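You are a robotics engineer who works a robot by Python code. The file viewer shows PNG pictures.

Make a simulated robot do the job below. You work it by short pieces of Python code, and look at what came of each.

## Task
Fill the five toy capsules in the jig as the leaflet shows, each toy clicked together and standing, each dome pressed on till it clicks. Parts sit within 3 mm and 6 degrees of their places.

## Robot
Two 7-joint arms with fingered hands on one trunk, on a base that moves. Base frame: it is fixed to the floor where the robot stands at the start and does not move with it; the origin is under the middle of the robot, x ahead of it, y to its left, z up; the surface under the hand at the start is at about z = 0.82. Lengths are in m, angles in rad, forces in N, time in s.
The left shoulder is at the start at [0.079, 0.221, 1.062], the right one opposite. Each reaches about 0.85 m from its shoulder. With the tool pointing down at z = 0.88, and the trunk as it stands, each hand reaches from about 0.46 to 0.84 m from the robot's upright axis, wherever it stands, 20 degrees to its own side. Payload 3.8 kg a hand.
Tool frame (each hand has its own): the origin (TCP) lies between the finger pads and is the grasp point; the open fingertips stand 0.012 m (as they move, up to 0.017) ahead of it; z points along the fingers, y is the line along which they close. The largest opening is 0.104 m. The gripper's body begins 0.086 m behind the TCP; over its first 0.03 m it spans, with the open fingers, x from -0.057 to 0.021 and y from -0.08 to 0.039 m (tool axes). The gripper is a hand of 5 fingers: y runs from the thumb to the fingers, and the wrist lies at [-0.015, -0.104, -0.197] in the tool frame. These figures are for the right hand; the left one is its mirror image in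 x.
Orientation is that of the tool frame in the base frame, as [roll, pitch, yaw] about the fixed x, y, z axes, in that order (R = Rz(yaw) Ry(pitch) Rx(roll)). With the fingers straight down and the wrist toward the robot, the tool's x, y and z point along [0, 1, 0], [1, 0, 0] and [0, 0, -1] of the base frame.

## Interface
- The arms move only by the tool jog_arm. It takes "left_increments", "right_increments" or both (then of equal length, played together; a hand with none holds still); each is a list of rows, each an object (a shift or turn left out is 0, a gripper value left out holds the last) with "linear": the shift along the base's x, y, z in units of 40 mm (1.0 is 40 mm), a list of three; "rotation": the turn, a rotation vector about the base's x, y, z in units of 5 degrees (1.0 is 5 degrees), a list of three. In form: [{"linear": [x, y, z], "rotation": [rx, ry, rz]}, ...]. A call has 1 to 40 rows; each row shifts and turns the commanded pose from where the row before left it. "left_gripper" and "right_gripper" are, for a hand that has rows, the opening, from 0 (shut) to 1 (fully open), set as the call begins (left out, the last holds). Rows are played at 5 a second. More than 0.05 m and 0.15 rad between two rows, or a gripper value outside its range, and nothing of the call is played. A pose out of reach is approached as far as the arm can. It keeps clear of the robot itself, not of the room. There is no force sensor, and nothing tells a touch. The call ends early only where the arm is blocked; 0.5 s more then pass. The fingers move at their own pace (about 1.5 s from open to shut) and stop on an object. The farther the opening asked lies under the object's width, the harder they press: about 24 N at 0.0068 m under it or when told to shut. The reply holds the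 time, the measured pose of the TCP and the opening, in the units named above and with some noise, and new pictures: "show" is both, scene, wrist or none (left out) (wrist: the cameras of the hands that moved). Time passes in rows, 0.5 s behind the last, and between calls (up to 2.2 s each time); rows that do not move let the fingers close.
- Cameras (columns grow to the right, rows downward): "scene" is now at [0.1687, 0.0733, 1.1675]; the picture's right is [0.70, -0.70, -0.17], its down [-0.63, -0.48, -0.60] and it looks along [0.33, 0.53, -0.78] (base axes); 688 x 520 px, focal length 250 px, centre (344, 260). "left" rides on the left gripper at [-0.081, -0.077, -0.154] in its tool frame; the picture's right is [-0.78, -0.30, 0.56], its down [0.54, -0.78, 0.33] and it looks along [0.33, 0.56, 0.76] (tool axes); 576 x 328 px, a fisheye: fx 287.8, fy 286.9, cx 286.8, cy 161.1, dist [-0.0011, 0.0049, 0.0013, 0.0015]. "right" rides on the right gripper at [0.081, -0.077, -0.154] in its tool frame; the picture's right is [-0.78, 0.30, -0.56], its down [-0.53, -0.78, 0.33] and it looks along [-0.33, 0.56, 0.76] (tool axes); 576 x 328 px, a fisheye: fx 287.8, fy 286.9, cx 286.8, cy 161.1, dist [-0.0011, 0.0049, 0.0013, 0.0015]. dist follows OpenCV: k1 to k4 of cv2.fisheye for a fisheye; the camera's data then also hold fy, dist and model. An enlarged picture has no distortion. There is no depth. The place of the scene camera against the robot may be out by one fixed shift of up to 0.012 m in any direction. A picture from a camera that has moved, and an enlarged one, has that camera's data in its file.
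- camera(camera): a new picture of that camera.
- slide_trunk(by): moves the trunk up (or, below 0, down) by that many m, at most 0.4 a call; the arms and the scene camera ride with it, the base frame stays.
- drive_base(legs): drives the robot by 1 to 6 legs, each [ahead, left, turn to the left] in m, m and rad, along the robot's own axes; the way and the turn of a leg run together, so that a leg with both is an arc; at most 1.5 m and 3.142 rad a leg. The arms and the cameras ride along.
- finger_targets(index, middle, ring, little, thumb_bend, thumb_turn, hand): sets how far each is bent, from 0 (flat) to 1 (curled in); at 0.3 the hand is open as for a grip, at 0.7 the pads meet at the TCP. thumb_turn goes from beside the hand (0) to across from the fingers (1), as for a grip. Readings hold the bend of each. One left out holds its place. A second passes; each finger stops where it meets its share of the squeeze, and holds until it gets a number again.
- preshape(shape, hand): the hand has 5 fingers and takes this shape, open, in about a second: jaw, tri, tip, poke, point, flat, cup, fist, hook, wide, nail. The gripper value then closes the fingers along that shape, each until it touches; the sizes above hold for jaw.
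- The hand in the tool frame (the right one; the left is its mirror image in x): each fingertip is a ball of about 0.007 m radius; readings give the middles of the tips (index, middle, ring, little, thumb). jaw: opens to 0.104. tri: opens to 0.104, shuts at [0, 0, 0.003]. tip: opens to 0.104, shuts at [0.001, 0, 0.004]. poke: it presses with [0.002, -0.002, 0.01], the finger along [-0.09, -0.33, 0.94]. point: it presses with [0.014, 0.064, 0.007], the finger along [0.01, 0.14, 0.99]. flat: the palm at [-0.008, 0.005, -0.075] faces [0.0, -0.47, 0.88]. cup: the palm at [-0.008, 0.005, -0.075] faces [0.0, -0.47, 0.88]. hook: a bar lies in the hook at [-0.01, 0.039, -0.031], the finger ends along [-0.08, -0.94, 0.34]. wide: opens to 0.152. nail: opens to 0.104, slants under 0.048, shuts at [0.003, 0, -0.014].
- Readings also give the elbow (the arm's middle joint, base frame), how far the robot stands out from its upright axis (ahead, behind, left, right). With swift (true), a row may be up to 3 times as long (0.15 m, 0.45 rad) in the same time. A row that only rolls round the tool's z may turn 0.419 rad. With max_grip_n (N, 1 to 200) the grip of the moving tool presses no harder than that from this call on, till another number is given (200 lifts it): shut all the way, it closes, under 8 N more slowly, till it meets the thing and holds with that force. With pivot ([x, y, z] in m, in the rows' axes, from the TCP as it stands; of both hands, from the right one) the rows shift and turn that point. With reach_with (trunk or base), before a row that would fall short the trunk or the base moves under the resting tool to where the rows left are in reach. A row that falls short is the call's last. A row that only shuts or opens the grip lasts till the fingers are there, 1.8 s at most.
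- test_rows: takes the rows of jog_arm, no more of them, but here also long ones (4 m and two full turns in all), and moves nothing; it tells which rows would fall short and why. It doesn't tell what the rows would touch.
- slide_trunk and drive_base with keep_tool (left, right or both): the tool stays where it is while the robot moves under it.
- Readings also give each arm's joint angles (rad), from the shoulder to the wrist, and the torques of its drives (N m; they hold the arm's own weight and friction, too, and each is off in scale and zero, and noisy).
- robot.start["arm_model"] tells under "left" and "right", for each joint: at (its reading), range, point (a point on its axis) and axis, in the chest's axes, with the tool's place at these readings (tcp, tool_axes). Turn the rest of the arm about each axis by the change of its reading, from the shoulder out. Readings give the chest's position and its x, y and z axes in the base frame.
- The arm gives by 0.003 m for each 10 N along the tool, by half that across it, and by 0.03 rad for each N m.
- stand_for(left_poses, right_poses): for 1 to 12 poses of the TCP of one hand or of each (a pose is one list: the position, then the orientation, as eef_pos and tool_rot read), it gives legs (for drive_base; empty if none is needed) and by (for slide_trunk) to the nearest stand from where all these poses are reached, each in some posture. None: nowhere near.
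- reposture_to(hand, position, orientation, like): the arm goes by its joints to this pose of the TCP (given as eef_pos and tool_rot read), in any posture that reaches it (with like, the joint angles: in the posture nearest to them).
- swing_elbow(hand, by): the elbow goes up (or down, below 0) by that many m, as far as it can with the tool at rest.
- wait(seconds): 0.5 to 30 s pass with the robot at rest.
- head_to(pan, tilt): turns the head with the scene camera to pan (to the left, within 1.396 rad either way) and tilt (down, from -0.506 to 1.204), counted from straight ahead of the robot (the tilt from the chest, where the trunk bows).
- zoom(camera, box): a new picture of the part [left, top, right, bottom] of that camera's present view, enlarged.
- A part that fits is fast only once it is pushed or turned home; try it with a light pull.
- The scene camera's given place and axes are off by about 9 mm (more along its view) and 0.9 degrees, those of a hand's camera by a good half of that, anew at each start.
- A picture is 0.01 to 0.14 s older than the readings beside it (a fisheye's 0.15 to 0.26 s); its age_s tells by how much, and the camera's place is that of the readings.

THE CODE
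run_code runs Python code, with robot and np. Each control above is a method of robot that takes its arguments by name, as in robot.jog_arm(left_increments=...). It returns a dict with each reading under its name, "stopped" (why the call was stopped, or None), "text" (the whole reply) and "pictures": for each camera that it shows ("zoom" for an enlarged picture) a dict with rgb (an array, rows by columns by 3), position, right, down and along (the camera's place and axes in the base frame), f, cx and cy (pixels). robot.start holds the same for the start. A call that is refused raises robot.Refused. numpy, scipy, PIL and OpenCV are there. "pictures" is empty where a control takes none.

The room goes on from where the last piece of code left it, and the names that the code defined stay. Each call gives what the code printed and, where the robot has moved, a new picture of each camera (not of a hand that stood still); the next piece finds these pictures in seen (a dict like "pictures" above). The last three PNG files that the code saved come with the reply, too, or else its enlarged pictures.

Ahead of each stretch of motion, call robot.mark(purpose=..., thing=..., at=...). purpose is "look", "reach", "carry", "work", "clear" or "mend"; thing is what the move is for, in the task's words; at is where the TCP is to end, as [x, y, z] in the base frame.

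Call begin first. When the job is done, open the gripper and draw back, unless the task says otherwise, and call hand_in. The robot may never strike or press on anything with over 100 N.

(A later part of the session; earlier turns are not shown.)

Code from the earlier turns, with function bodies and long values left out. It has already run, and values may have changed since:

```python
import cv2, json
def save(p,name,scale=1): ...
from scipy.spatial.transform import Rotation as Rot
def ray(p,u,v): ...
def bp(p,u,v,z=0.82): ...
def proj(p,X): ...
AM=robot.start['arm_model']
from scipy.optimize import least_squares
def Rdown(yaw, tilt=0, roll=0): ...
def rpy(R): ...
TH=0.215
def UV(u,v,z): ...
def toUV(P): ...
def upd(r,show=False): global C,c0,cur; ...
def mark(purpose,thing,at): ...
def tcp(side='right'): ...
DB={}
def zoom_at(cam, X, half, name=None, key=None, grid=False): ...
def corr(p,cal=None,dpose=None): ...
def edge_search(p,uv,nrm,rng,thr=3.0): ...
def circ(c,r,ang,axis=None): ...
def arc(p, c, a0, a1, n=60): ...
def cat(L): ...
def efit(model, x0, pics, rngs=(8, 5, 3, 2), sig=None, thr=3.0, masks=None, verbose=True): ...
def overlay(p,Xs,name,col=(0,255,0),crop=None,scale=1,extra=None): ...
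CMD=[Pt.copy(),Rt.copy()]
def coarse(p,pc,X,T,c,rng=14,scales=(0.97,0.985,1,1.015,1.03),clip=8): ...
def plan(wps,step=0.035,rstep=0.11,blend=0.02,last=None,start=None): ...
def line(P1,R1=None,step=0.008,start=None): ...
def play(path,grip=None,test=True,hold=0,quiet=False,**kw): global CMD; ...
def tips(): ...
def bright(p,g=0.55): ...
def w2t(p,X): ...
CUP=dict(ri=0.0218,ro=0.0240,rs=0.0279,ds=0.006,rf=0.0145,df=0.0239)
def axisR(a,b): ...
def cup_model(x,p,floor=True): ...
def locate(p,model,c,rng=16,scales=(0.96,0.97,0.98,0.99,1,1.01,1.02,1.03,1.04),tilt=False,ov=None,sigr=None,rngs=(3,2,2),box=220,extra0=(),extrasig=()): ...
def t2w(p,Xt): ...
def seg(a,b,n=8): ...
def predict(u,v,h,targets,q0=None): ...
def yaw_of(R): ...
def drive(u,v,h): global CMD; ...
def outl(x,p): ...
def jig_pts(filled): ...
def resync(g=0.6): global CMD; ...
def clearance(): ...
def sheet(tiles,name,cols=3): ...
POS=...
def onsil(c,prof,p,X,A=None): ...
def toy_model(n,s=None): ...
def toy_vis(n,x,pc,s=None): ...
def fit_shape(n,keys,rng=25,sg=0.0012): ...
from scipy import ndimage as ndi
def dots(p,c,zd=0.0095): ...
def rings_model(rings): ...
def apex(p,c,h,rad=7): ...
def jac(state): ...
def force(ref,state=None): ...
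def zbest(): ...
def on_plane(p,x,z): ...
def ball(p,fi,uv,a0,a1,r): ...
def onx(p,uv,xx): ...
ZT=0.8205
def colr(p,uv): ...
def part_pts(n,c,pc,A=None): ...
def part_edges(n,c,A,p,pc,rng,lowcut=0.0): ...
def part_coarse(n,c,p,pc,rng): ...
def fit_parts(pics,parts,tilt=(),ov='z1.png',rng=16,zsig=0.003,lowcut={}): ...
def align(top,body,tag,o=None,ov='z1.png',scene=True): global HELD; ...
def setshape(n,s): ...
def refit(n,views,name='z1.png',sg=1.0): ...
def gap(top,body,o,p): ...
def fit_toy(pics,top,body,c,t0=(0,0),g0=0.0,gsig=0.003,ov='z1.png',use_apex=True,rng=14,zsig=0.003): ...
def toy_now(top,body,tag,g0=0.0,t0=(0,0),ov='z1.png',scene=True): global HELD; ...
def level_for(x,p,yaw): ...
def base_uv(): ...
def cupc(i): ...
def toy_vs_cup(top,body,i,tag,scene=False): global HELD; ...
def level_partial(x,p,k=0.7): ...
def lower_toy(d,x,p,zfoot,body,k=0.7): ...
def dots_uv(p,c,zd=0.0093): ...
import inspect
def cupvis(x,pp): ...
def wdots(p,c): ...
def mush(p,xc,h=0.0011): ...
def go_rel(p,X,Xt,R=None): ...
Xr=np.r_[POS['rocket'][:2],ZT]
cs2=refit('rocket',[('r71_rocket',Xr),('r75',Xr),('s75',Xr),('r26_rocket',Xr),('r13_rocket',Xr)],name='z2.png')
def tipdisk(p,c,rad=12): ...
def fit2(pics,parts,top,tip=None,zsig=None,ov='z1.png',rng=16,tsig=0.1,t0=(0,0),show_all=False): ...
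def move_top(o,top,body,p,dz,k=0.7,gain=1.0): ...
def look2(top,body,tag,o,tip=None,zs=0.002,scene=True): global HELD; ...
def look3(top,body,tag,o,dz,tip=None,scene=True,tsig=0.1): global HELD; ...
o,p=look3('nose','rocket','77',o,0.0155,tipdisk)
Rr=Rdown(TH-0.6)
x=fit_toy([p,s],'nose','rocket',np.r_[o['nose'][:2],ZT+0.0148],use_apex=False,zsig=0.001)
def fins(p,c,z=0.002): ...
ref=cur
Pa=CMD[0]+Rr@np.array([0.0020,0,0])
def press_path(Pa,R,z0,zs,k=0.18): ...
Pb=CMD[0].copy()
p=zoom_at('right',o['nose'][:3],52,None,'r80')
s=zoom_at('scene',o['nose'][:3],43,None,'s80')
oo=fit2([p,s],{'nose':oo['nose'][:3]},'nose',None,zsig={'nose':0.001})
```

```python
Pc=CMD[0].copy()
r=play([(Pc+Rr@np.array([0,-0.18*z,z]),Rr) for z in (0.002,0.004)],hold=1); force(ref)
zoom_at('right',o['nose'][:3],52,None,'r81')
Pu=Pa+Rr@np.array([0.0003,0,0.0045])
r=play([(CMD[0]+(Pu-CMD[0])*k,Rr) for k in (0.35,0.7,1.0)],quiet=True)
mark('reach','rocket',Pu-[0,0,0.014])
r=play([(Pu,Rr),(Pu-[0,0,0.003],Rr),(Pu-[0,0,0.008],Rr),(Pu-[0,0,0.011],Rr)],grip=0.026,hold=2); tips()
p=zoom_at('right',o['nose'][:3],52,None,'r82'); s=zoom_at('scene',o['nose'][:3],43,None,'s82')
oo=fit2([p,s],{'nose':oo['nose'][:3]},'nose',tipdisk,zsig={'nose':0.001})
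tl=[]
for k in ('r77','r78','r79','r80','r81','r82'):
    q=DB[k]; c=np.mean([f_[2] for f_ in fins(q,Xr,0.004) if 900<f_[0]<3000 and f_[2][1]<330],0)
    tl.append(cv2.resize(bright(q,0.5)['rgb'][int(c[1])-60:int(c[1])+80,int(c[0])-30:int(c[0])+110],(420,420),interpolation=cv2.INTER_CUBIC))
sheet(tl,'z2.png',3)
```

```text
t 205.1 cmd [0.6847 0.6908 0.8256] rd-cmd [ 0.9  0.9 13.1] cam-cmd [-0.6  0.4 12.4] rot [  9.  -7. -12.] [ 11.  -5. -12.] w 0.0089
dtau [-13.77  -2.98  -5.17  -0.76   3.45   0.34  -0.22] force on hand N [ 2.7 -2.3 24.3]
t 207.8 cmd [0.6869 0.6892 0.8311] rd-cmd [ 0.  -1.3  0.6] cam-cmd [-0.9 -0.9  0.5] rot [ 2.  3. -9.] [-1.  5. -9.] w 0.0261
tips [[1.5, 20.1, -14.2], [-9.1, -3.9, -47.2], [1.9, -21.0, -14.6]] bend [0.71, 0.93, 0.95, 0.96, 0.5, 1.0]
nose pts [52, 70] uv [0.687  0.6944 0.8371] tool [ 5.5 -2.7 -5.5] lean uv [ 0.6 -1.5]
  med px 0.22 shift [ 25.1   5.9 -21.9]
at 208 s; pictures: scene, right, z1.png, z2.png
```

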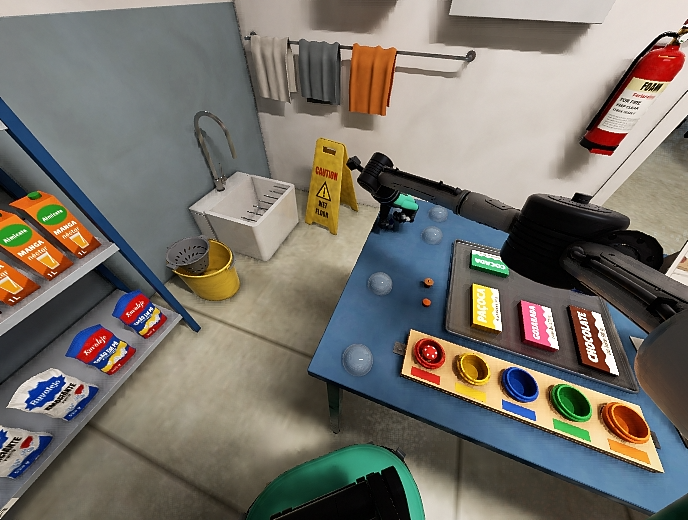

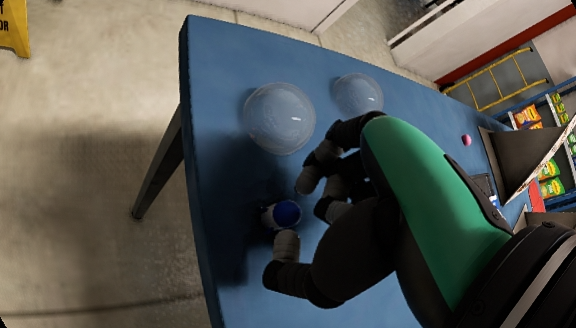

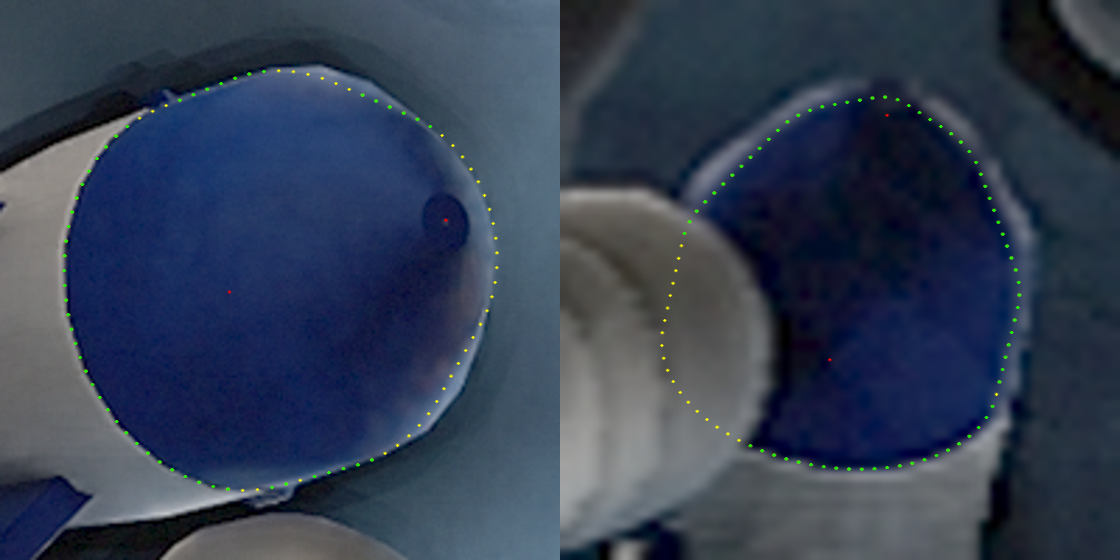

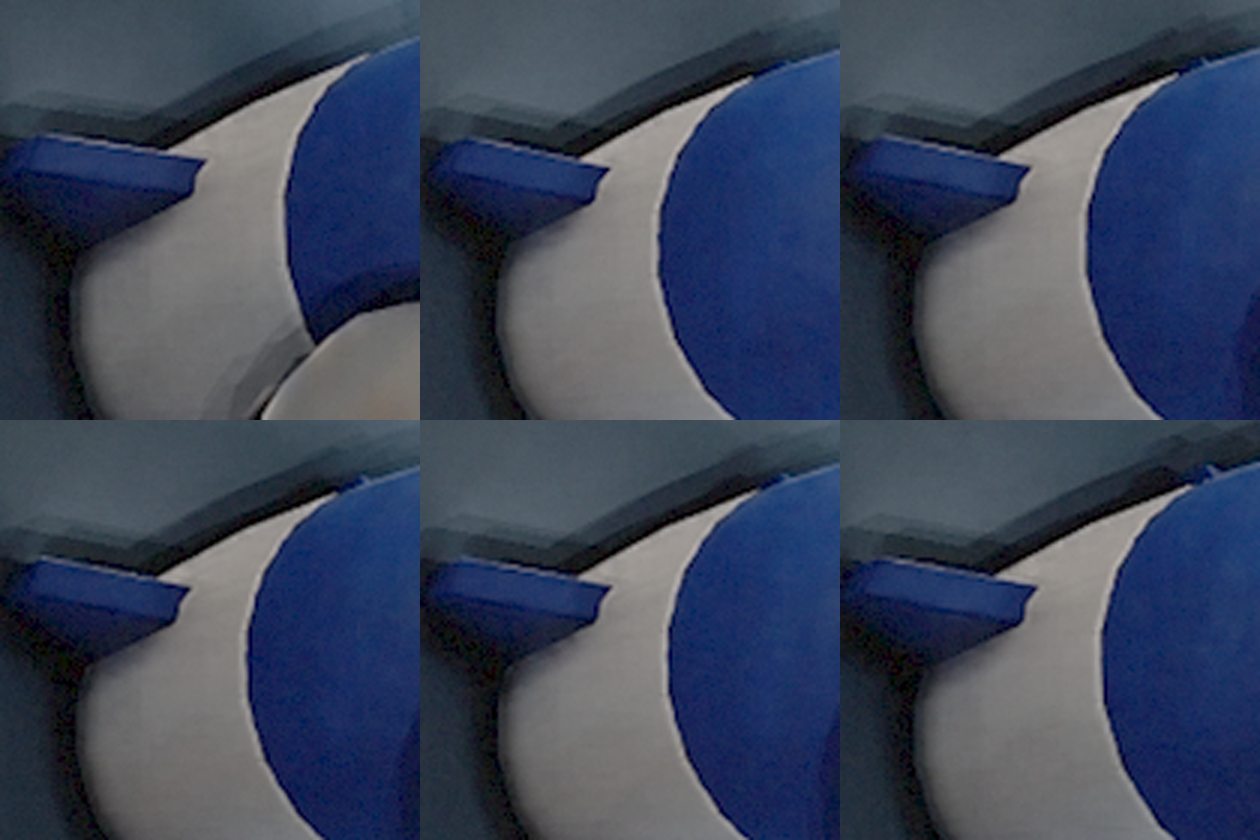

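```python
X=on_plane(p,oo['nose'],ZT+0.0148); print((w2t(p,X)*1e3).round(1))
P1=go_rel(p,X,[0.0024,-0.0012,-0.0068])
r=play([(CMD[0]+(P1-CMD[0])*0.7,Rr),(P1,Rr)],quiet=True)
r=play([],grip=0.0,hold=5,max_grip_n=5); tips()
zoom_at('right',X,52,None,'r83')
mark('carry','rocket',cupc(1)+[0,0,-0.007])
r=play(line(CMD[0]+[0,0,0.020],step=0.007),hold=2); tips()
HELD=np.array([0.0024,-0.0012,-0.0068])
p=zoom_at('right',tcp()[0]+[0,0,0.005],52,None,'r84'); s=zoom_at('scene',tcp()[0],43,None,'s84')
oo=fit2([p,s],{'nose':t2w(p,HELD)},'nose',tipdisk,zsig={'nose':0.001})
save(bright(p,0.6),'z2.png'); save(bright(s,0.7),'z3.png')
```

```text
[ 4.6 -1.8 -3.7]
t 210.7 cmd [0.6877 0.6914 0.828 ] rd-cmd [1.  2.3 1.9] cam-cmd [1.1 0.4 0.2] rot [ 2.  3. -9.] [ 3.  3. -9.] w 0.0113
tips [[2.5, 11.5, -14.0], [-9.2, -2.7, -55.5], [3.1, -13.8, -15.4]] bend [0.74, 0.99, 1.0, 1.0, 0.5, 1.0]
t 211.8 cmd [0.6877 0.6914 0.848 ] rd-cmd [-0.6 -0.9  2.8] cam-cmd [-0.2 -1.1  1.2] rot [ 2.  3. -9.] [ 1.  3. -7.] w 0.011
tips [[2.5, 11.5, -14.0], [-9.8, -3.5, -57.6], [3.1, -13.8, -15.4]] bend [0.74, 1.0, 1.0, 1.0, 0.5, 1.0]
nose pts [45, 58] uv [0.6876 0.6933 0.8564] tool [ 2.6 -1.6 -7.2] lean uv [ 2.3 -5.1]
  med px 0.29 shift [ 3.   4.3 -3.5]
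at 212 s; pictures: scene, right, z1.png, z2.png, z3.png
```

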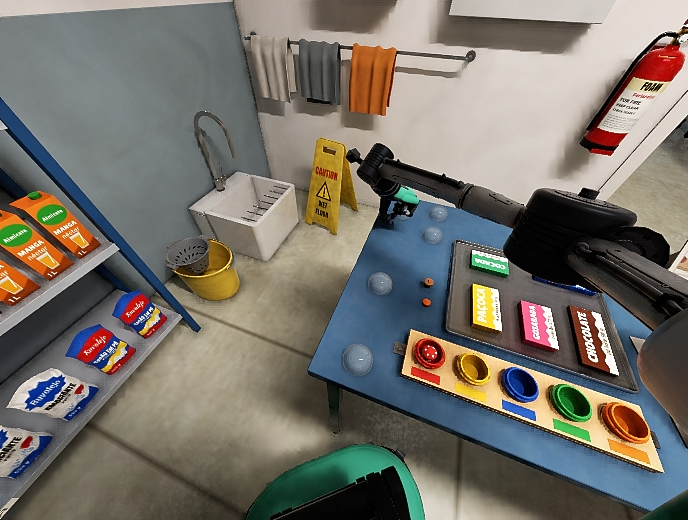

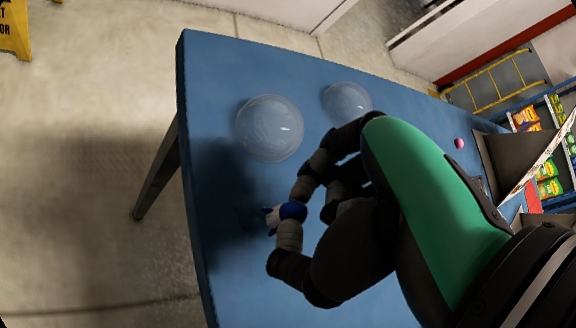

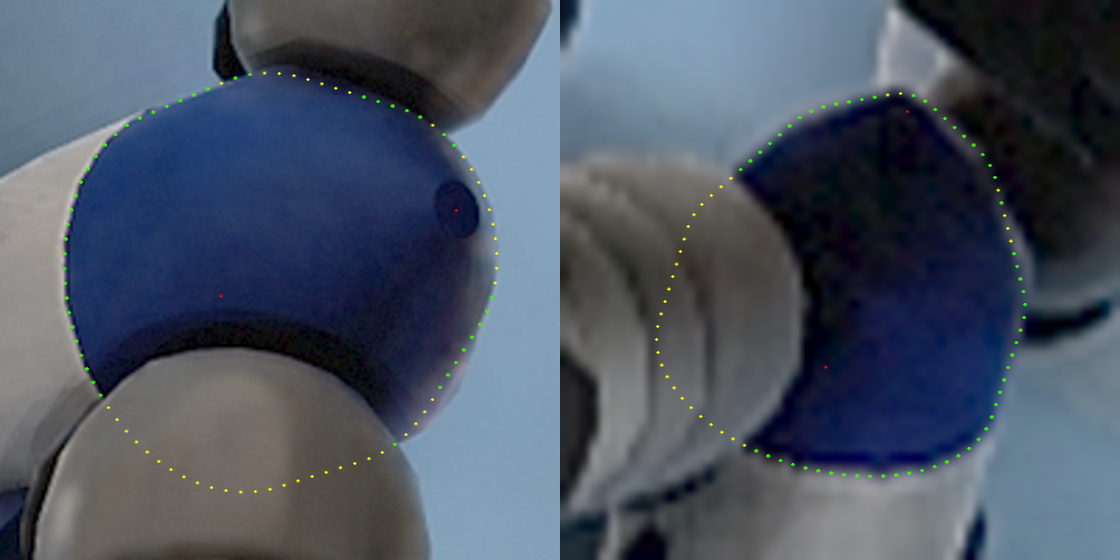

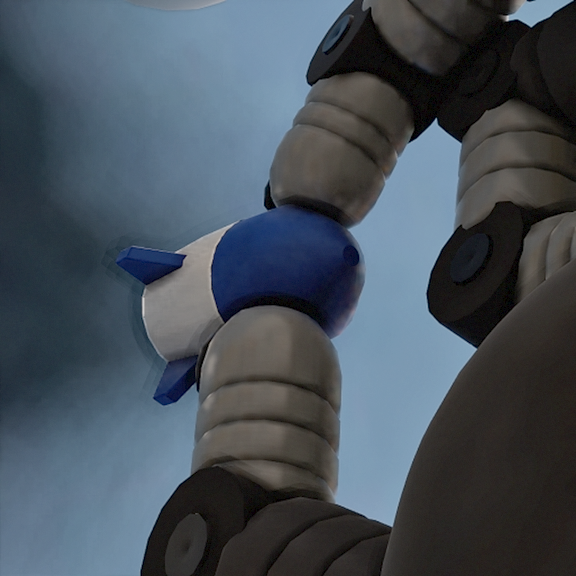

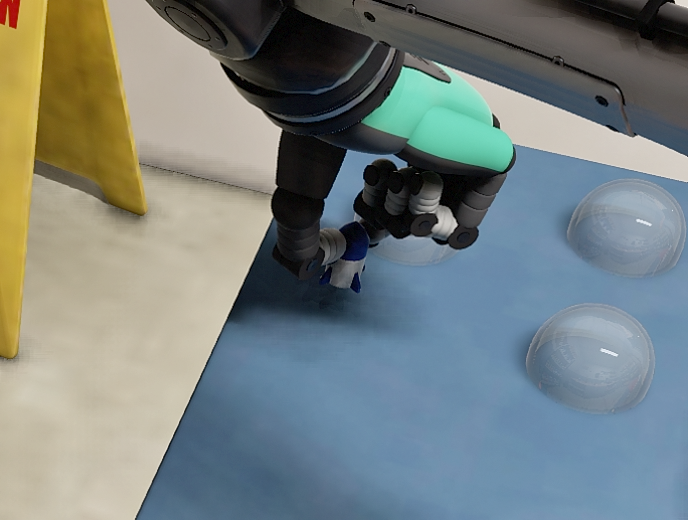

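```python
src=inspect.getsource(fit_toy).replace("ap=apex(pics[0],cc+A[:,2]*APEX[top],0,9)","ap=(np.r_[TIP[top](pics[0],cc+A[:,2]*APEX[top]),99] if top in TIP else apex(pics[0],cc+A[:,2]*APEX[top],0,9))")
TIP={'nose':tipdisk}; exec(src); FITTOYSRC=src
x=fit_toy([p,s],'nose','rocket',t2w(p,HELD),t0=oo['nose'][3:5],gsig=0.0001,zsig=0.001)
def fin_model(x,p,sp,which=range(4),F=None):
    ro,ho,hr,t=F or FIN; A=axisR(*x[3:5]); foot=x[:3]-A[:,2]*0.01483; L=[]
    for k in which:
        a=TH+sp+k*np.pi/2; e=A@[np.cos(a),np.sin(a),0]; w=A@[-np.sin(a),np.cos(a),0]; n=A[:,2]
        for sg in (1,-1):
            L.append(seg(foot+e*ro+w*sg*t/2+n*ho,foot+e*0.0086+w*sg*t/2+n*hr,6))
            if sg*np.dot(w,np.array(p['position'])-foot)>0: L.append(seg(foot+e*ro+w*sg*t/2,foot+e*0.0095+w*sg*t/2,4)); L.append(seg(foot+e*ro+w*sg*t/2,foot+e*ro+w*sg*t/2+n*ho,2))
    return cat(L)
FIN=(0.014,0.002,0.009,0.002)
q=DB['r71_rocket']; xq=np.r_[cs2[0]+[0,0,0.01483],0,0]
ff=efit(lambda y,pp:fin_model(xq,pp,y[0]*100,(1,2),tuple(y[1:])),[np.radians(52)/100,*FIN],[q],rngs=(8,5,3,2),sig=[0.002,0.002,0.002,0.002,0.001]); print(np.degrees(ff[0]*100),ff[1:]*1e3)
overlay(bright(q,0.7),fin_model(xq,corr(q),ff[0]*100,range(4),tuple(ff[1:]))[0],'z2.png',crop=(180,190,420,430),scale=3)
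```

```text
nose uv [0.6874 0.6941 0.8579] tool [ 3.1 -2.3 -8.6] lean uv deg [ 2.5 -3.6] gap mm -0.36 pts [45, 60, 24, 14] med 0.38 apex [351.  256.1  99. ]
fit n 33 med 0.14 in1px 0.76
49.55745515586708 [13.5775  2.3462  8.4448  1.6942]
at 212 s; pictures: z1.png, z2.png
```

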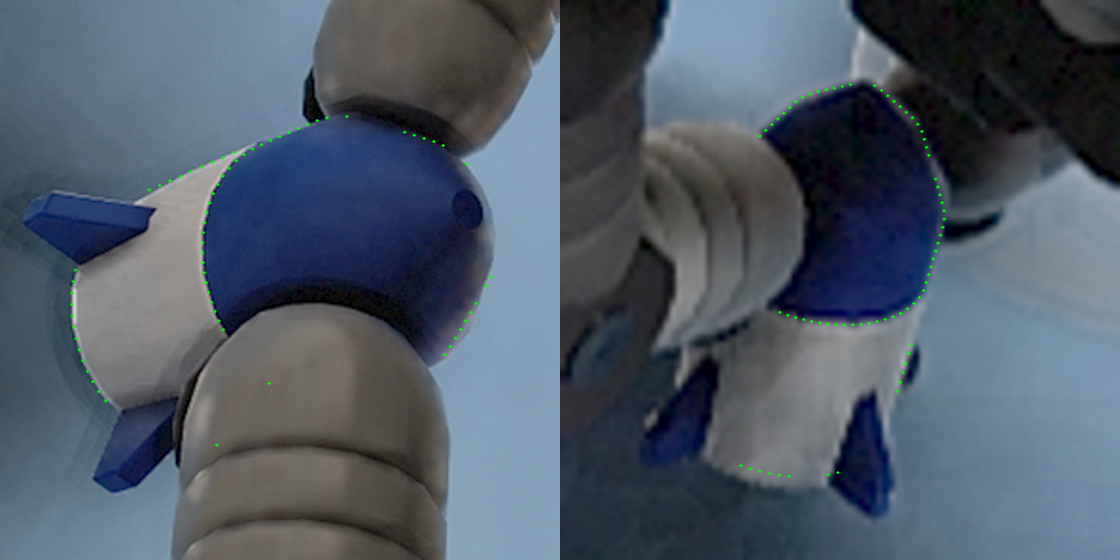

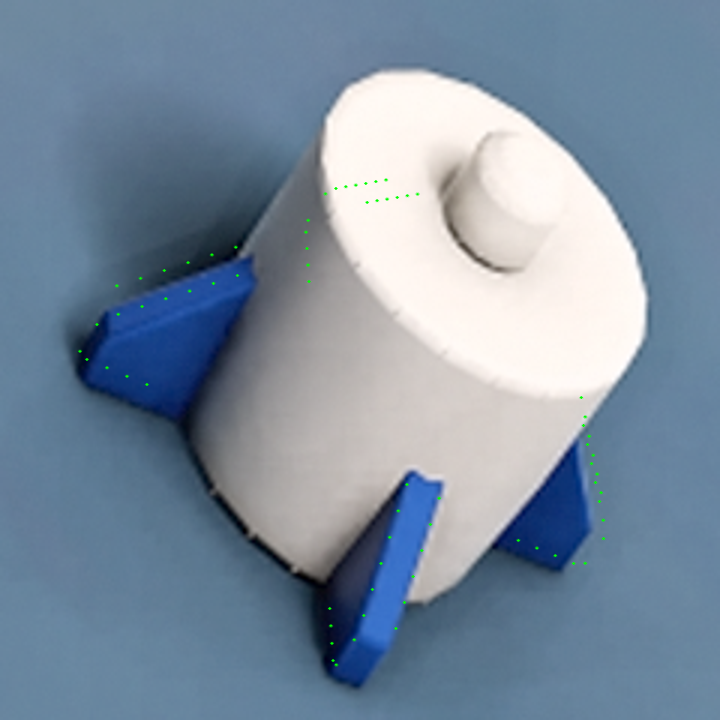

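```python
def finpt(x,sp,k,sg,kind,F):
    ro,ho,hr,t=F; A=axisR(*x[3:5]); foot=x[:3]-A[:,2]*0.01483; a=TH+sp+k*np.pi/2; e=A@[np.cos(a),np.sin(a),0]; w=A@[-np.sin(a),np.cos(a),0]; n=A[:,2]
    r,h={'rt':(0.0085,hr),'ot':(ro,ho),'ob':(ro,0),'rb':(0.0085,0)}[kind]; return foot+e*r+w*sg*t/2+n*h
M=[(1,1,'rt',251,287),(1,1,'ot',112,335),(1,1,'ob',86,388),(1,1,'rb',180,420),(1,-1,'ot',105,313),(2,-1,'rt',412,473),(2,1,'rt',442,483),(2,-1,'ot',358,635),(2,1,'ot',387,645),(2,-1,'ob',330,676),(2,1,'ob',358,688),(3,-1,'ot',592,535),(3,-1,'ob',562,570)]
qc=corr(q)
def rs(y): return np.r_[np.concatenate([proj(qc,finpt(xq+np.r_[y[5:8]*1e-3,0,0],y[0],k,sg,kd,y[1:5]*1e-3))[0]-(180+u/3,190+v/3) for k,sg,kd,u,v in M]),y[5:8]/0.3]
y=least_squares(rs,[0.9,14,2,9,2,0,0,0]).x; print(np.degrees(y[0]),y[1:].round(2),np.abs(rs(y)).max()); FIN=tuple(y[1:5]*1e-3)
def rocket_model(y,pp):
    x=y[:5]; A=axisR(*x[3:5]); n=A[:,2]; sp=y[5]*100; c=x[:3]
    ks=[k for k in range(4) if np.dot([np.cos(TH+sp+k*np.pi/2),np.sin(TH+sp+k*np.pi/2)],(np.array(pp['position'])-c)[:2])>0] if rocket_model.ks is None else rocket_model.ks
    L=[fin_model(x,pp,sp,ks),circ(c,0.0083,arc(pp,c,-75,75,24),A),circ(c-n*0.01483,0.00854,arc(pp,c,-25,25,8),A)]
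    return cat(L)
def rocket_now(p,x0,sp,zs=0.001,ov='z1.png',tip=True):
    pc=corr(p); c=x0[:3]; rocket_model.ks=[k for k in range(4) if np.dot([np.cos(TH+sp+k*np.pi/2),np.sin(TH+sp+k*np.pi/2)],(pc['position']-c)[:2])>0]
    y=np.r_[x0[:5],sp/100]; sc,cu,s_=coarse(p,pc,*rocket_model(y,pc),c,14,(1,),clip=6); o_,d_=ray(pc,*cu); y[:3]=o_+d_*(c[2]-o_[2])/d_[2]; y0=y.copy()
    for rng in (7,5,3,2,2):
        X,T=rocket_model(y,pc); uv=proj(pc,X); t=proj(pc,X+1e-4*T)-uv; t/=np.linalg.norm(t,axis=1)[:,None]; nn=np.c_[-t[:,1],t[:,0]]; m,ok,_=edge_search(p,uv,nn,rng,2.0)
        ap=tipdisk(p,y[:3]+axisR(*y[3:5])[:,2]*0.0153) if tip else None
        def res(y):
            o=[((proj(pc,rocket_model(y,pc)[0])-m)*nn).sum(1)[ok],[(y[2]-y0[2])/zs]*2,(y[3:5]-y0[3:5])/0.1]
            if tip: o+=[proj(pc,y[:3]+axisR(*y[3:5])[:,2]*0.0153)[0]-ap]*6
            return np.concatenate(o)
        y=least_squares(res,y,loss='cauchy',f_scale=max(0.6,rng/4),x_scale=1e-3).x
    n=axisR(*y[3:5])[:,2]; print('rocket uv',toUV(y[:3]),'tool',(w2t(p,y[:3])*1e3).round(1),'lean uv',np.degrees(toUV(n)[:2]).round(1),'spin',np.degrees(y[5]*100).round(1),'in',(np.abs(res(y))<1).mean().round(2))
    u,v=proj(pc,y[:3])[0]
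    if ov: overlay(bright(p,0.6),np.vstack([rocket_model(y,pc)[0],y[:3]+n*0.0153]),ov,crop=(u-170,v-130,u+130,v+170),scale=2.4)
    return y
y82=rocket_now(DB['r82'],np.r_[X,0,0],y[0],ov='z2.png')
yr=rocket_now(p,np.r_[oo['nose'][:3],x[3:5]],y[0])
```

```text
50.68668932475579 [12.86  2.84  8.78  1.64 -0.27 -0.33 -0.67] 3.869737039363258
rocket uv [0.6871 0.6932 0.8353] tool [ 4.5 -1.9 -3.8] lean uv [ 1.1 -0.2] spin 50.9 in 0.68
rocket uv [0.6877 0.6927 0.8553] tool [ 2.1 -1.2 -6.1] lean uv [ 2.3 -6. ] spin 51.2 in 0.77
at 212 s; pictures: z2.png, z1.png
```

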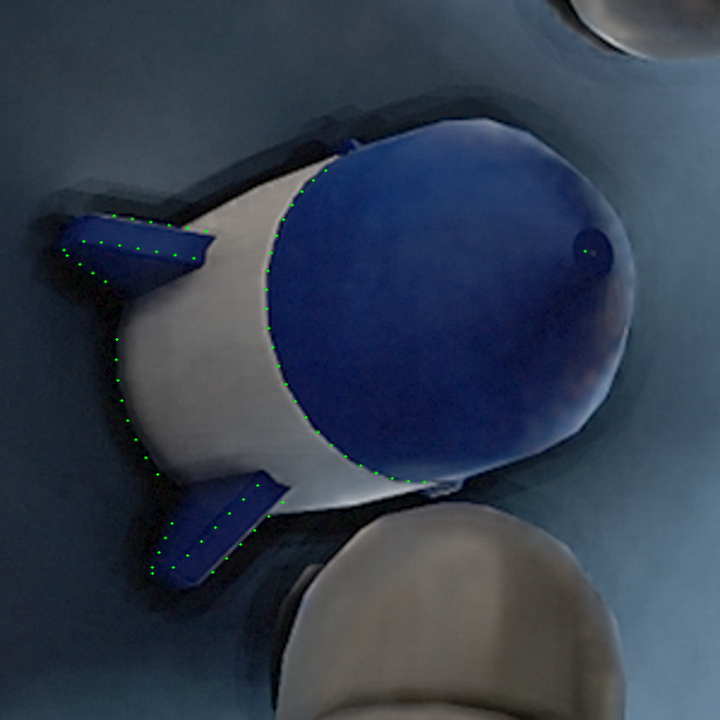

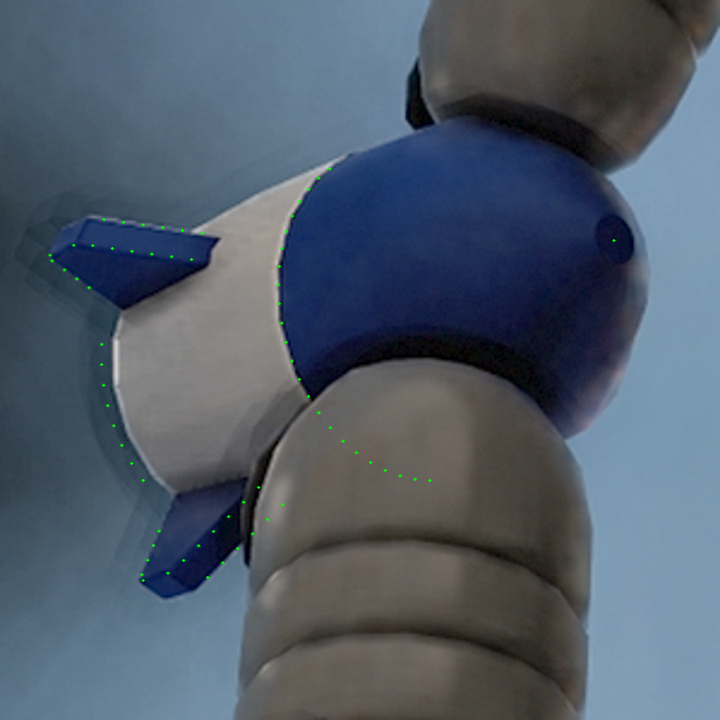

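```python
HELD=w2t(p,yr[:3])
for st in [(-0.17,0.35,0.3),(-0.17,0.35,0.5),(-0.17,0.28,0.5),(-0.15,0.30,0.3)]:
    print(st)
    predict(st[0],st[1],TH+st[2],[(UV(0.341,0.465,0.85),Rdown(TH+0.08)),(UV(0.30,-0.005,0.813),Rdown(TH-0.9)),(UV(0.282,-0.068,0.83),Rdown(TH-0.9)),(UV(0.341,0.39,0.85),Rdown(TH-0.3))])
print([ (j['range']) for j in AM['right']['joints']] if 'joints' in AM['right'] else AM['right'].keys())
save(bright(DB['s3_right'],0.8),'z1.png')
```

```text
(-0.17, 0.35, 0.3)
[0.341 0.465 0.85 ] q [ 1.21  0.49 -1.47  1.73  0.51 -1.46  1.51] e 0.0000 elbow [0.198 0.116 1.077] leaflet dist 0.113
[ 0.3   -0.005  0.813] q [ 0.93  1.64 -1.46  2.13  0.58 -1.26  2.07] e 0.0000 elbow [ 0.026 -0.127  1.189] leaflet dist 0.202
[ 0.282 -0.068  0.83 ] q [ 0.92  1.84 -1.48  2.14  0.61 -1.08  1.99] e 0.0001 elbow [-0.016 -0.136  1.228] leaflet dist 0.210
[0.341 0.39  0.85 ] q [ 1.14  0.6  -1.41  1.84  0.49 -1.69  1.77] e 0.0000 elbow [0.188 0.082 1.069] leaflet dist 0.215
(-0.17, 0.35, 0.5)
[0.341 0.465 0.85 ] q [ 1.16  0.76 -1.43  1.92  0.51 -1.5   1.61] e 0.0000 elbow [0.235 0.114 1.085] leaflet dist 0.179
[ 0.3   -0.005  0.813] q [ 0.85  1.92 -1.57  2.22  0.56 -1.11  2.25] e 0.0000 elbow [ 0.062 -0.098  1.245] leaflet dist 0.202
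[ 0.282 -0.068  0.83 ] q [ 0.82  2.1  -1.62  2.2   0.55 -0.91  2.19] e 0.0001 elbow [ 0.025 -0.099  1.282] leaflet dist 0.210
[0.341 0.39  0.85 ] q [ 1.06  0.87 -1.34  2.01  0.51 -1.72  1.88] e 0.0000 elbow [0.222 0.079 1.08 ] leaflet dist 0.215
(-0.17, 0.28, 0.5)
[0.341 0.465 0.85 ] q [ 1.21  0.53 -1.44  1.7   0.52 -1.53  1.61] e 0.0000 elbow [0.238 0.114 1.078] leaflet dist 0.133
[ 0.3   -0.005  0.813] q [ 0.84  1.75 -1.48  2.28  0.58 -1.33  2.32] e 0.0000 elbow [ 0.096 -0.159  1.213] leaflet dist 0.202
[ 0.282 -0.068  0.83 ] q [ 0.82  1.98 -1.54  2.31  0.56 -1.13  2.27] e 0.0001 elbow [ 0.051 -0.169  1.261] leaflet dist 0.210
[0.341 0.39  0.85 ] q [ 1.12  0.64 -1.36  1.82  0.51 -1.77  1.88] e 0.0000 elbow [0.232 0.078 1.067] leaflet dist 0.210
(-0.15, 0.3, 0.3)
[0.341 0.465 0.85 ] q [ 1.23  0.33 -1.49  1.63  0.51 -1.5   1.55] e 0.0000 elbow [0.219 0.114 1.073] leaflet dist 0.062
[ 0.3   -0.005  0.813] q [ 0.92  1.56 -1.45  2.22  0.55 -1.41  2.17] e 0.0000 elbow [ 0.063 -0.17   1.173] leaflet dist 0.202
[ 0.282 -0.068  0.83 ] q [ 0.9   1.79 -1.47  2.27  0.56 -1.22  2.1 ] e 0.0001 elbow [ 0.015 -0.184  1.219] leaflet dist 0.210
[0.341 0.39  0.85 ] q [ 1.16  0.44 -1.43  1.75  0.48 -1.75  1.82] e 0.0000 elbow [0.212 0.078 1.062] leaflet dist 0.215
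dict_keys(['at', 'range', 'point', 'axis', 'slides', 'tcp', 'tool_axes'])
at 212 s; pictures: z1.png
```

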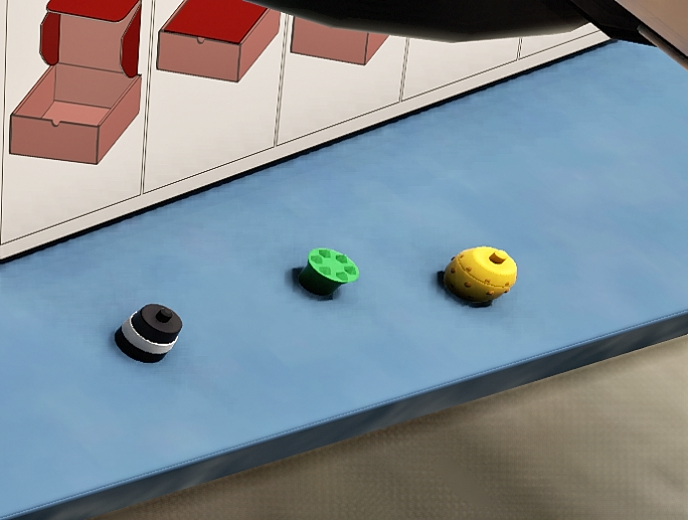

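```python
print(np.round(AM['right']['range'],2).tolist())
S=(-0.17,0.38,0.45)
predict(S[0],S[1],TH+S[2],[(UV(0.341,0.465,0.85),Rdown(TH+0.08)),(UV(0.30,-0.005,0.813),Rdown(TH-0.9)),(UV(0.282,-0.068,0.83),Rdown(TH-0.9))])
xl=yr[:5].copy(); xl[3:5]=(np.array(yr[3:5])-0.7*np.array(y82[3:5]))
dh=cur['robot x, y, heading'][2]-TH-S[2]
R1=level_for(xl,p,0.08+dh); print(rpy(R1))
P1=UV(0.485,0.722,0.885); dd=P1-CMD[0]; dd[2]=0; dd/=np.linalg.norm(dd)
r=play(plan([(np.r_[CMD[0][:2],0.878]+dd*0.035,CMD[1]),(P1,R1)],step=0.03,rstep=0.12)); tips()
drive(*S); tips(); clearance()
```

```text
[[-1.15, 2.97], [-0.4, 2.57], [-2.57, 2.57], [0.03, 2.51], [-2.86, 2.86], [-2.01, 2.01], [-3.0, 3.0]]
[0.341 0.465 0.85 ] q [ 1.16  0.8  -1.43  1.95  0.51 -1.47  1.58] e 0.0000 elbow [0.22  0.115 1.086] leaflet dist 0.186
[ 0.3   -0.005  0.813] q [ 0.87  1.91 -1.57  2.16  0.57 -1.05  2.17] e 0.0000 elbow [ 0.041 -0.08   1.242] leaflet dist 0.202
[ 0.282 -0.068  0.83 ] q [ 0.85  2.07 -1.61  2.13  0.58 -0.86  2.1 ] e 0.0001 elbow [ 0.006 -0.08   1.276] leaflet dist 0.210
[3.0652 0.069  2.0762]
t 214.5 cmd [0.485 0.722 0.885] rd-cmd [ 0.   0.7 -1. ] cam-cmd [-0.2 -0.3 -0. ] rot [ 2.  3. -5.] [ 3.  1. -6.] w 0.0105
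tips [[2.5, 11.5, -14.0], [-9.8, -3.5, -57.6], [3.1, -15.0, -14.3]] bend [0.74, 1.0, 1.0, 1.0, 0.5, 1.0]
base uv [-0.1698  0.3844] head 0.452 tcp [0.3607 0.4267 0.8852]
t 216.8 z 0.8852 chest [-0.2457, 0.3353, 1.1961] elbow [0.2225 0.0907 1.1075]
tips [[2.5, 11.5, -14.0], [-9.8, -3.5, -57.6], [3.1, -15.0, -14.3]] bend [0.74, 1.0, 1.0, 1.0, 0.5, 1.0]
elbow [0.2225 0.0885 1.1087] wrist [0.2427 0.4155 1.0751] axis-to-leaflet [np.float64(0.234), np.float64(0.477)]
at 217 s; pictures: scene, right, left
```

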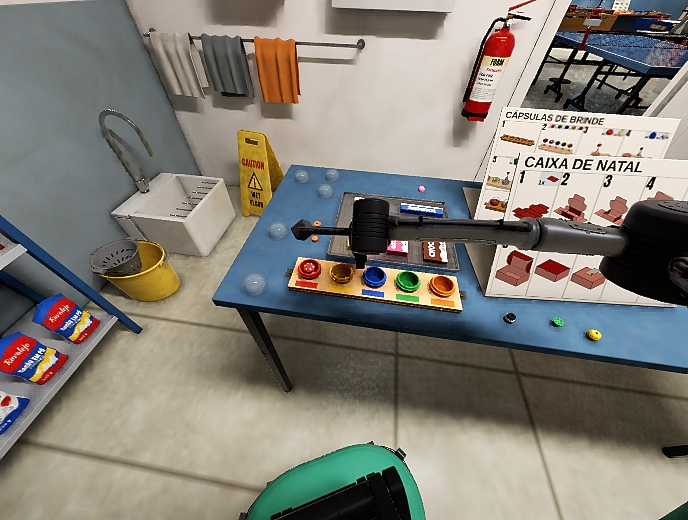

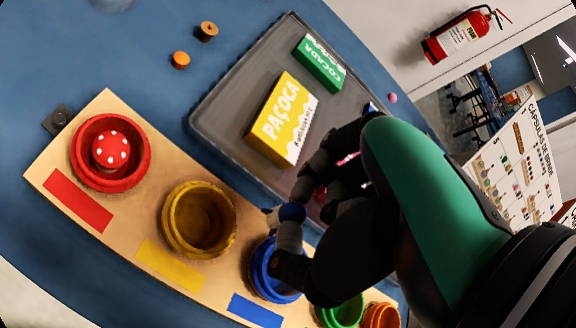

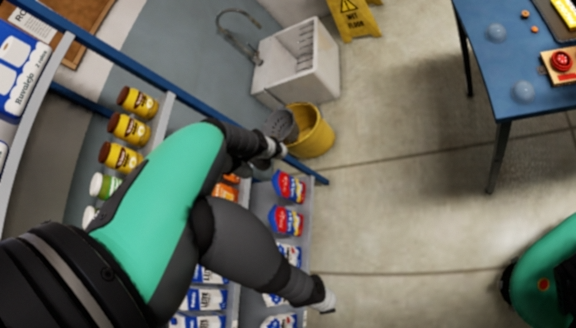

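```python
resync(1.0)
pc_=zoom_at('right',cupc(1),62,None,'r85c'); xc=locate(pc_,lambda x,pp:cup_model(x,pp,False),cupc(1),rng=26,ov='z2.png',box=250)
pm=zoom_at('right',cupc(0),62,None,'r85m'); xm=locate(pm,lambda x,pp:cup_model(x,pp,False),cupc(0),rng=26); mush(pm,xm)
p=zoom_at('right',tcp()[0]+[0,0,0.005],52,None,'r85')
yr=rocket_now(p,np.r_[t2w(p,HELD),0,0],np.radians(90))
for k,X_ in (('crown',POS['crown']),('pine',POS['pine']),('black',POS['black'])): zoom_at('scene',X_,43,None,'s85_'+k)
save(bright(DB['s85_crown'],0.8),'z3.png')
```

```text
score 0.95 in 157/180 uv [0.3424 0.4661 0.8534] tool [ 43.  -19.7  25.8]
score 0.97 in 160/180 uv [0.342  0.5417 0.8537] tool [118.3 -14.4  20.9]
dots 6 centre [-0.07  0.46] r [9.4 9.3 9.3 9.3 9.3 9.3] spin -27.5
rocket uv [0.3607 0.4286 0.8889] tool [ 2.1 -1.6 -5.8] lean uv [-1.8  0.5] spin 91.0 in 0.81
at 217 s; pictures: z2.png, z1.png, z3.png
```

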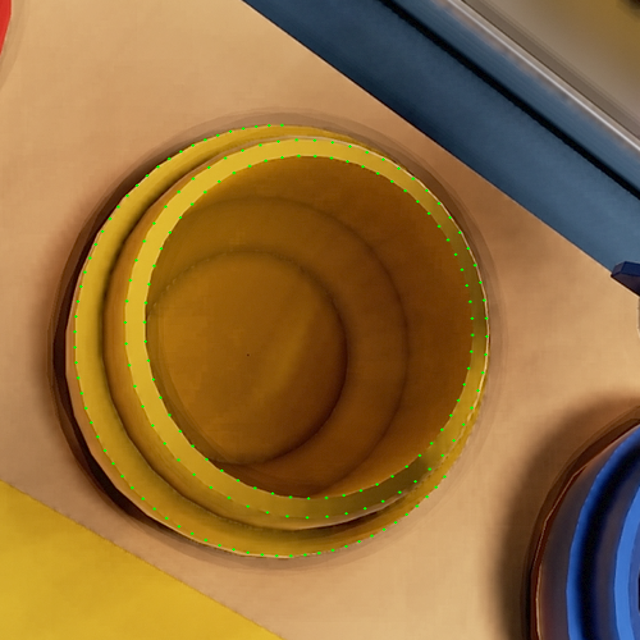

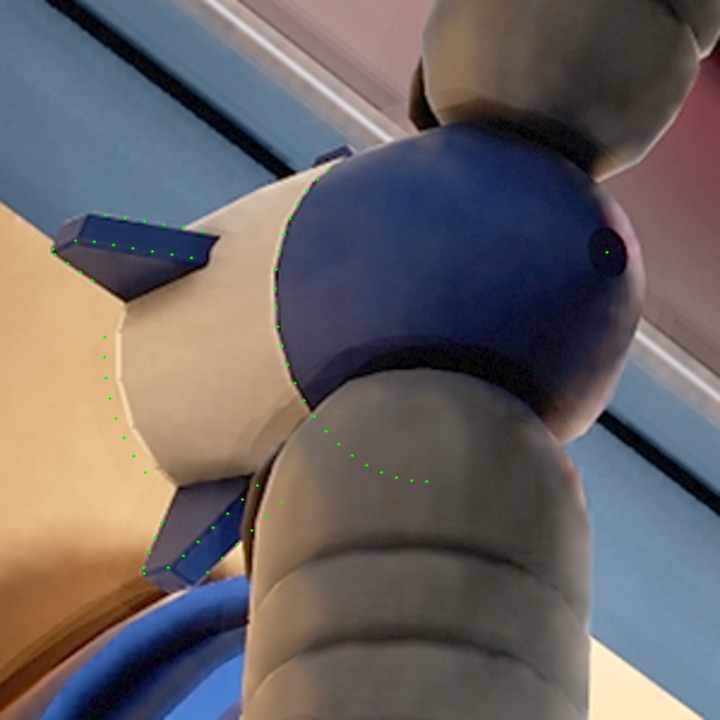

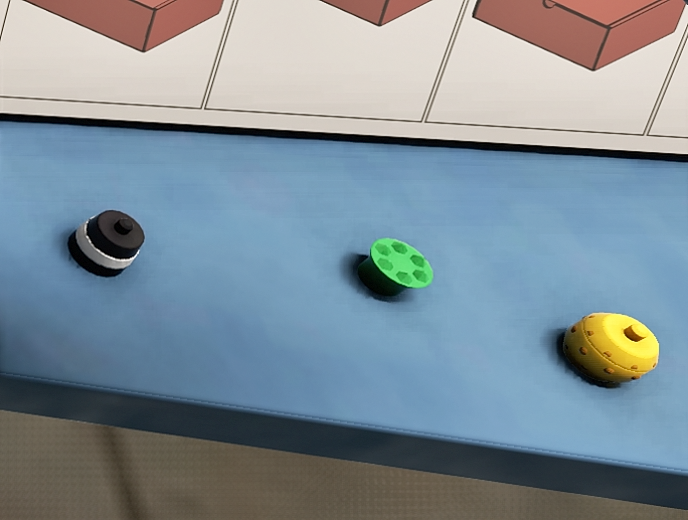

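```python
def bias_rocket(y):
    y=y.copy(); Rz=Rot.from_euler('z',yaw_of(CMD[1])-(TH-0.6)).as_matrix()[:2,:2]; y[3:5]-=0.7*Rz@y82[3:5]; return y
def place_pose(y,p,xc,pcup,hfoot,hb,k=0.8,spin=0.0):
    """pose that stands the held toy upright with its foot hfoot over the middle of the cup's floor"""
    n=axisR(*y[3:5])[:,2]; R1=Rot.from_euler('z',spin).as_matrix()@Rot.from_rotvec(np.cross(n,[0,0,1.])*k).as_matrix()@CMD[1]
    ft=w2t(p,y[:3]-n*hb); fl=CMD[0]+CMD[1]@w2t(pcup,xc[:3]-[0,0,CUP['df']])
    print('foot - floor now',(toUV(CMD[0]+CMD[1]@ft-fl)*1e3).round(1))
    return fl+[0,0,hfoot]-R1@ft,R1
HELD=w2t(p,yr[:3])
P1,R1=place_pose(bias_rocket(yr),p,xc,pc_,0.012,0.01483,spin=-np.radians(0.7))
r=play(plan([(np.r_[P1[:2],P1[2]+0.022],R1),(P1,R1)],step=0.016),hold=2); tips()
pc_=zoom_at('right',cupc(1),62,None,'r86c'); xc=locate(pc_,lambda x,pp:cup_model(x,pp,False),cupc(1),rng=26,ov='z2.png',box=250)
p=zoom_at('right',tcp()[0]+[0,0,0.005],52,None,'r86')
yr=rocket_now(p,np.r_[t2w(p,HELD),0,0],np.radians(90))
P1,R1=place_pose(bias_rocket(yr),p,xc,pc_,0.007,0.01483)
```

```text
foot - floor now [ 19.2 -37.2  44.4]
t 218.5 cmd [0.3429 0.4637 0.8518] rd-cmd [-0.1  1.1  1.8] cam-cmd [-1.   0.9  0.1] rot [ 1. -0. -5.] [ 3. -1. -5.] w 0.0105
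tips [[2.5, 11.5, -14.0], [-9.8, -3.5, -57.6], [3.1, -15.0, -14.3]] bend [0.74, 1.0, 1.0, 1.0, 0.5, 1.0]
score 0.82 in 150/180 uv [0.34   0.4659 0.8552] tool [ 1.3 -1.7 -3.4]
rocket uv [0.3397 0.467  0.8576] tool [ 2.2 -1.8 -5.9] lean uv [0.2 0.2] spin 90.9 in 0.76
foot - floor now [-0.1  1.1 11.2]
at 219 s; pictures: scene, right, z2.png, z1.png
```

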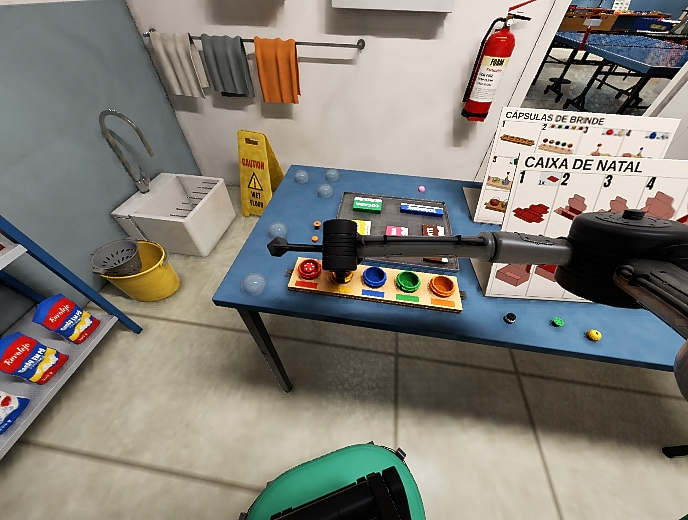

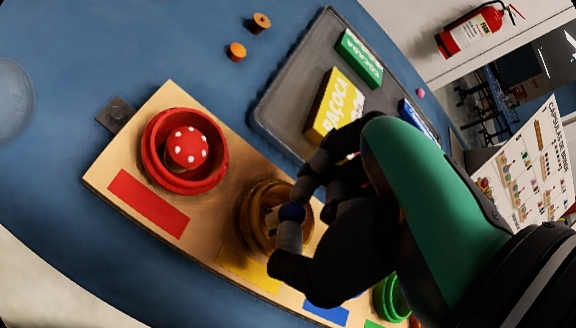

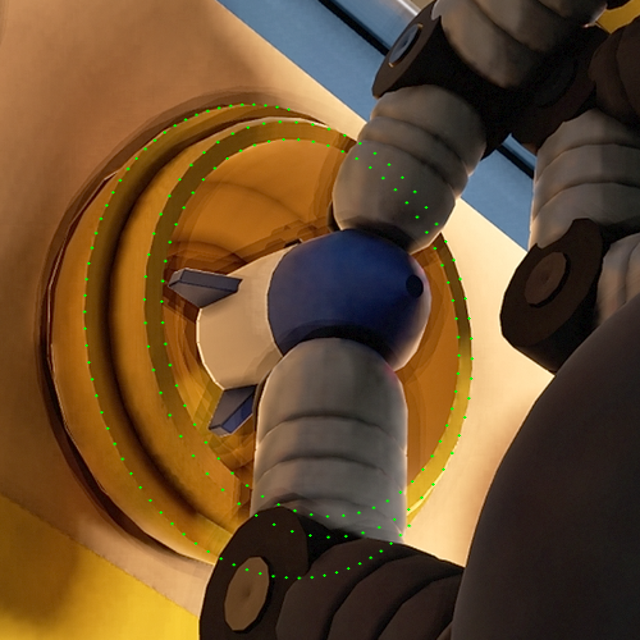

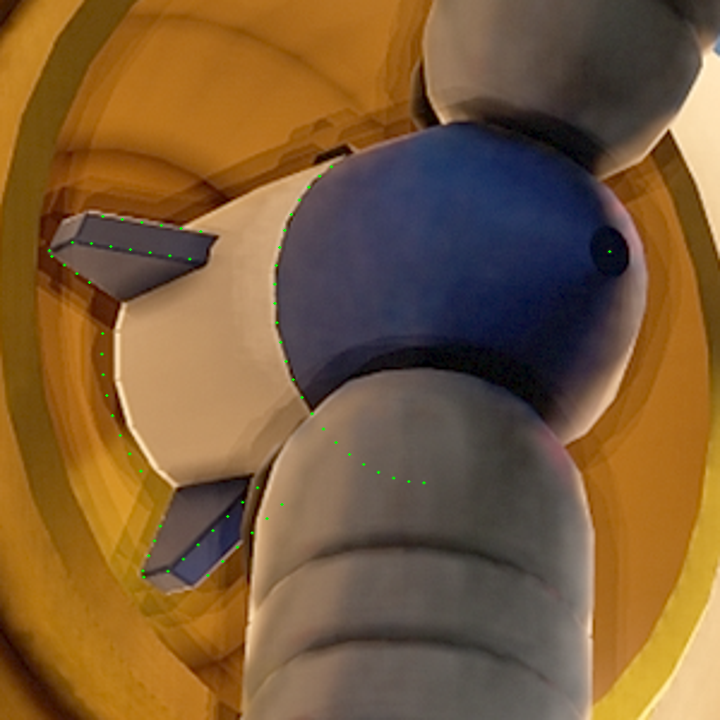

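```python
P1,R1=place_pose(bias_rocket(yr),p,xc,pc_,0.0066,0.01483,k=0.5); P1[:2]=CMD[0][:2]+0.8*(P1-CMD[0])[:2]
ref=cur
r=play([(CMD[0]+(P1-CMD[0])*k,R1) for k in (0.5,0.85,1.0)],hold=2); force(ref)
pc_=zoom_at('right',cupc(1),62,None,'r87c'); xc=locate(pc_,lambda x,pp:cup_model(x,pp,False),cupc(1),rng=26)
p=zoom_at('right',tcp()[0]+[0,0,0.005],52,None,'r87')
yr=rocket_now(p,np.r_[t2w(p,HELD),0,0],np.radians(90),ov=None)
Pq,_=place_pose(bias_rocket(yr),p,xc,pc_,0.0066,0.01483,k=0.0)
assert np.linalg.norm((Pq-CMD[0])[:2])<0.0013 and abs((Pq-CMD[0])[2])<0.002
mark('clear','rocket',CMD[0]+[0,0,0.035])
r=play([],grip=0.021,hold=2,max_grip_n=200); force(ref); tips()
pc_=zoom_at('right',cupc(1),62,None,'r88c'); xc=locate(pc_,lambda x,pp:cup_model(x,pp,False),cupc(1),rng=26,ov='z2.png',box=250)
```

```text
foot - floor now [-0.1  1.1 11.2]
t 219.6 cmd [0.3431 0.4628 0.8472] rd-cmd [-0.6  1.4  2. ] cam-cmd [-0.5  0.   0.3] rot [-0.  3. -5.] [ 0.  5. -6.] w 0.0105
dtau [ 0.31 -0.45 -0.04 -0.15  0.09 -0.03  0.  ] force on hand N [0.1 0.  0.1]
score 0.83 in 144/180 uv [0.3403 0.4647 0.8551] tool [ 1.6 -1.9 -7.8]
rocket uv [0.3409 0.4653 0.8528] tool [ 2.2 -1.3 -5.5] lean uv [-0.  -0.7] spin 93.9 in 0.74
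foot - floor now [0.8 0.8 6.5]
t 221.3 cmd [0.3431 0.4628 0.8472] rd-cmd [-0.6  1.3  2.3] cam-cmd [-0.5 -0.1  0.6] rot [-0.  3. -5.] [-0.  5. -6.] w 0.0224
dtau [ 0.12 -0.39 -0.52 -0.12  0.28  0.   -0.03] force on hand N [0.6 0.1 1. ]
tips [[2.9, 14.6, -14.5], [-9.8, -3.5, -57.6], [3.0, -19.7, -16.4]] bend [0.73, 1.0, 1.0, 1.0, 0.5, 1.0]
score 0.84 in 131/180 uv [0.3399 0.4646 0.8557] tool [ 1.5 -2.3 -8.1]
at 221 s; pictures: scene, right, z2.png
```

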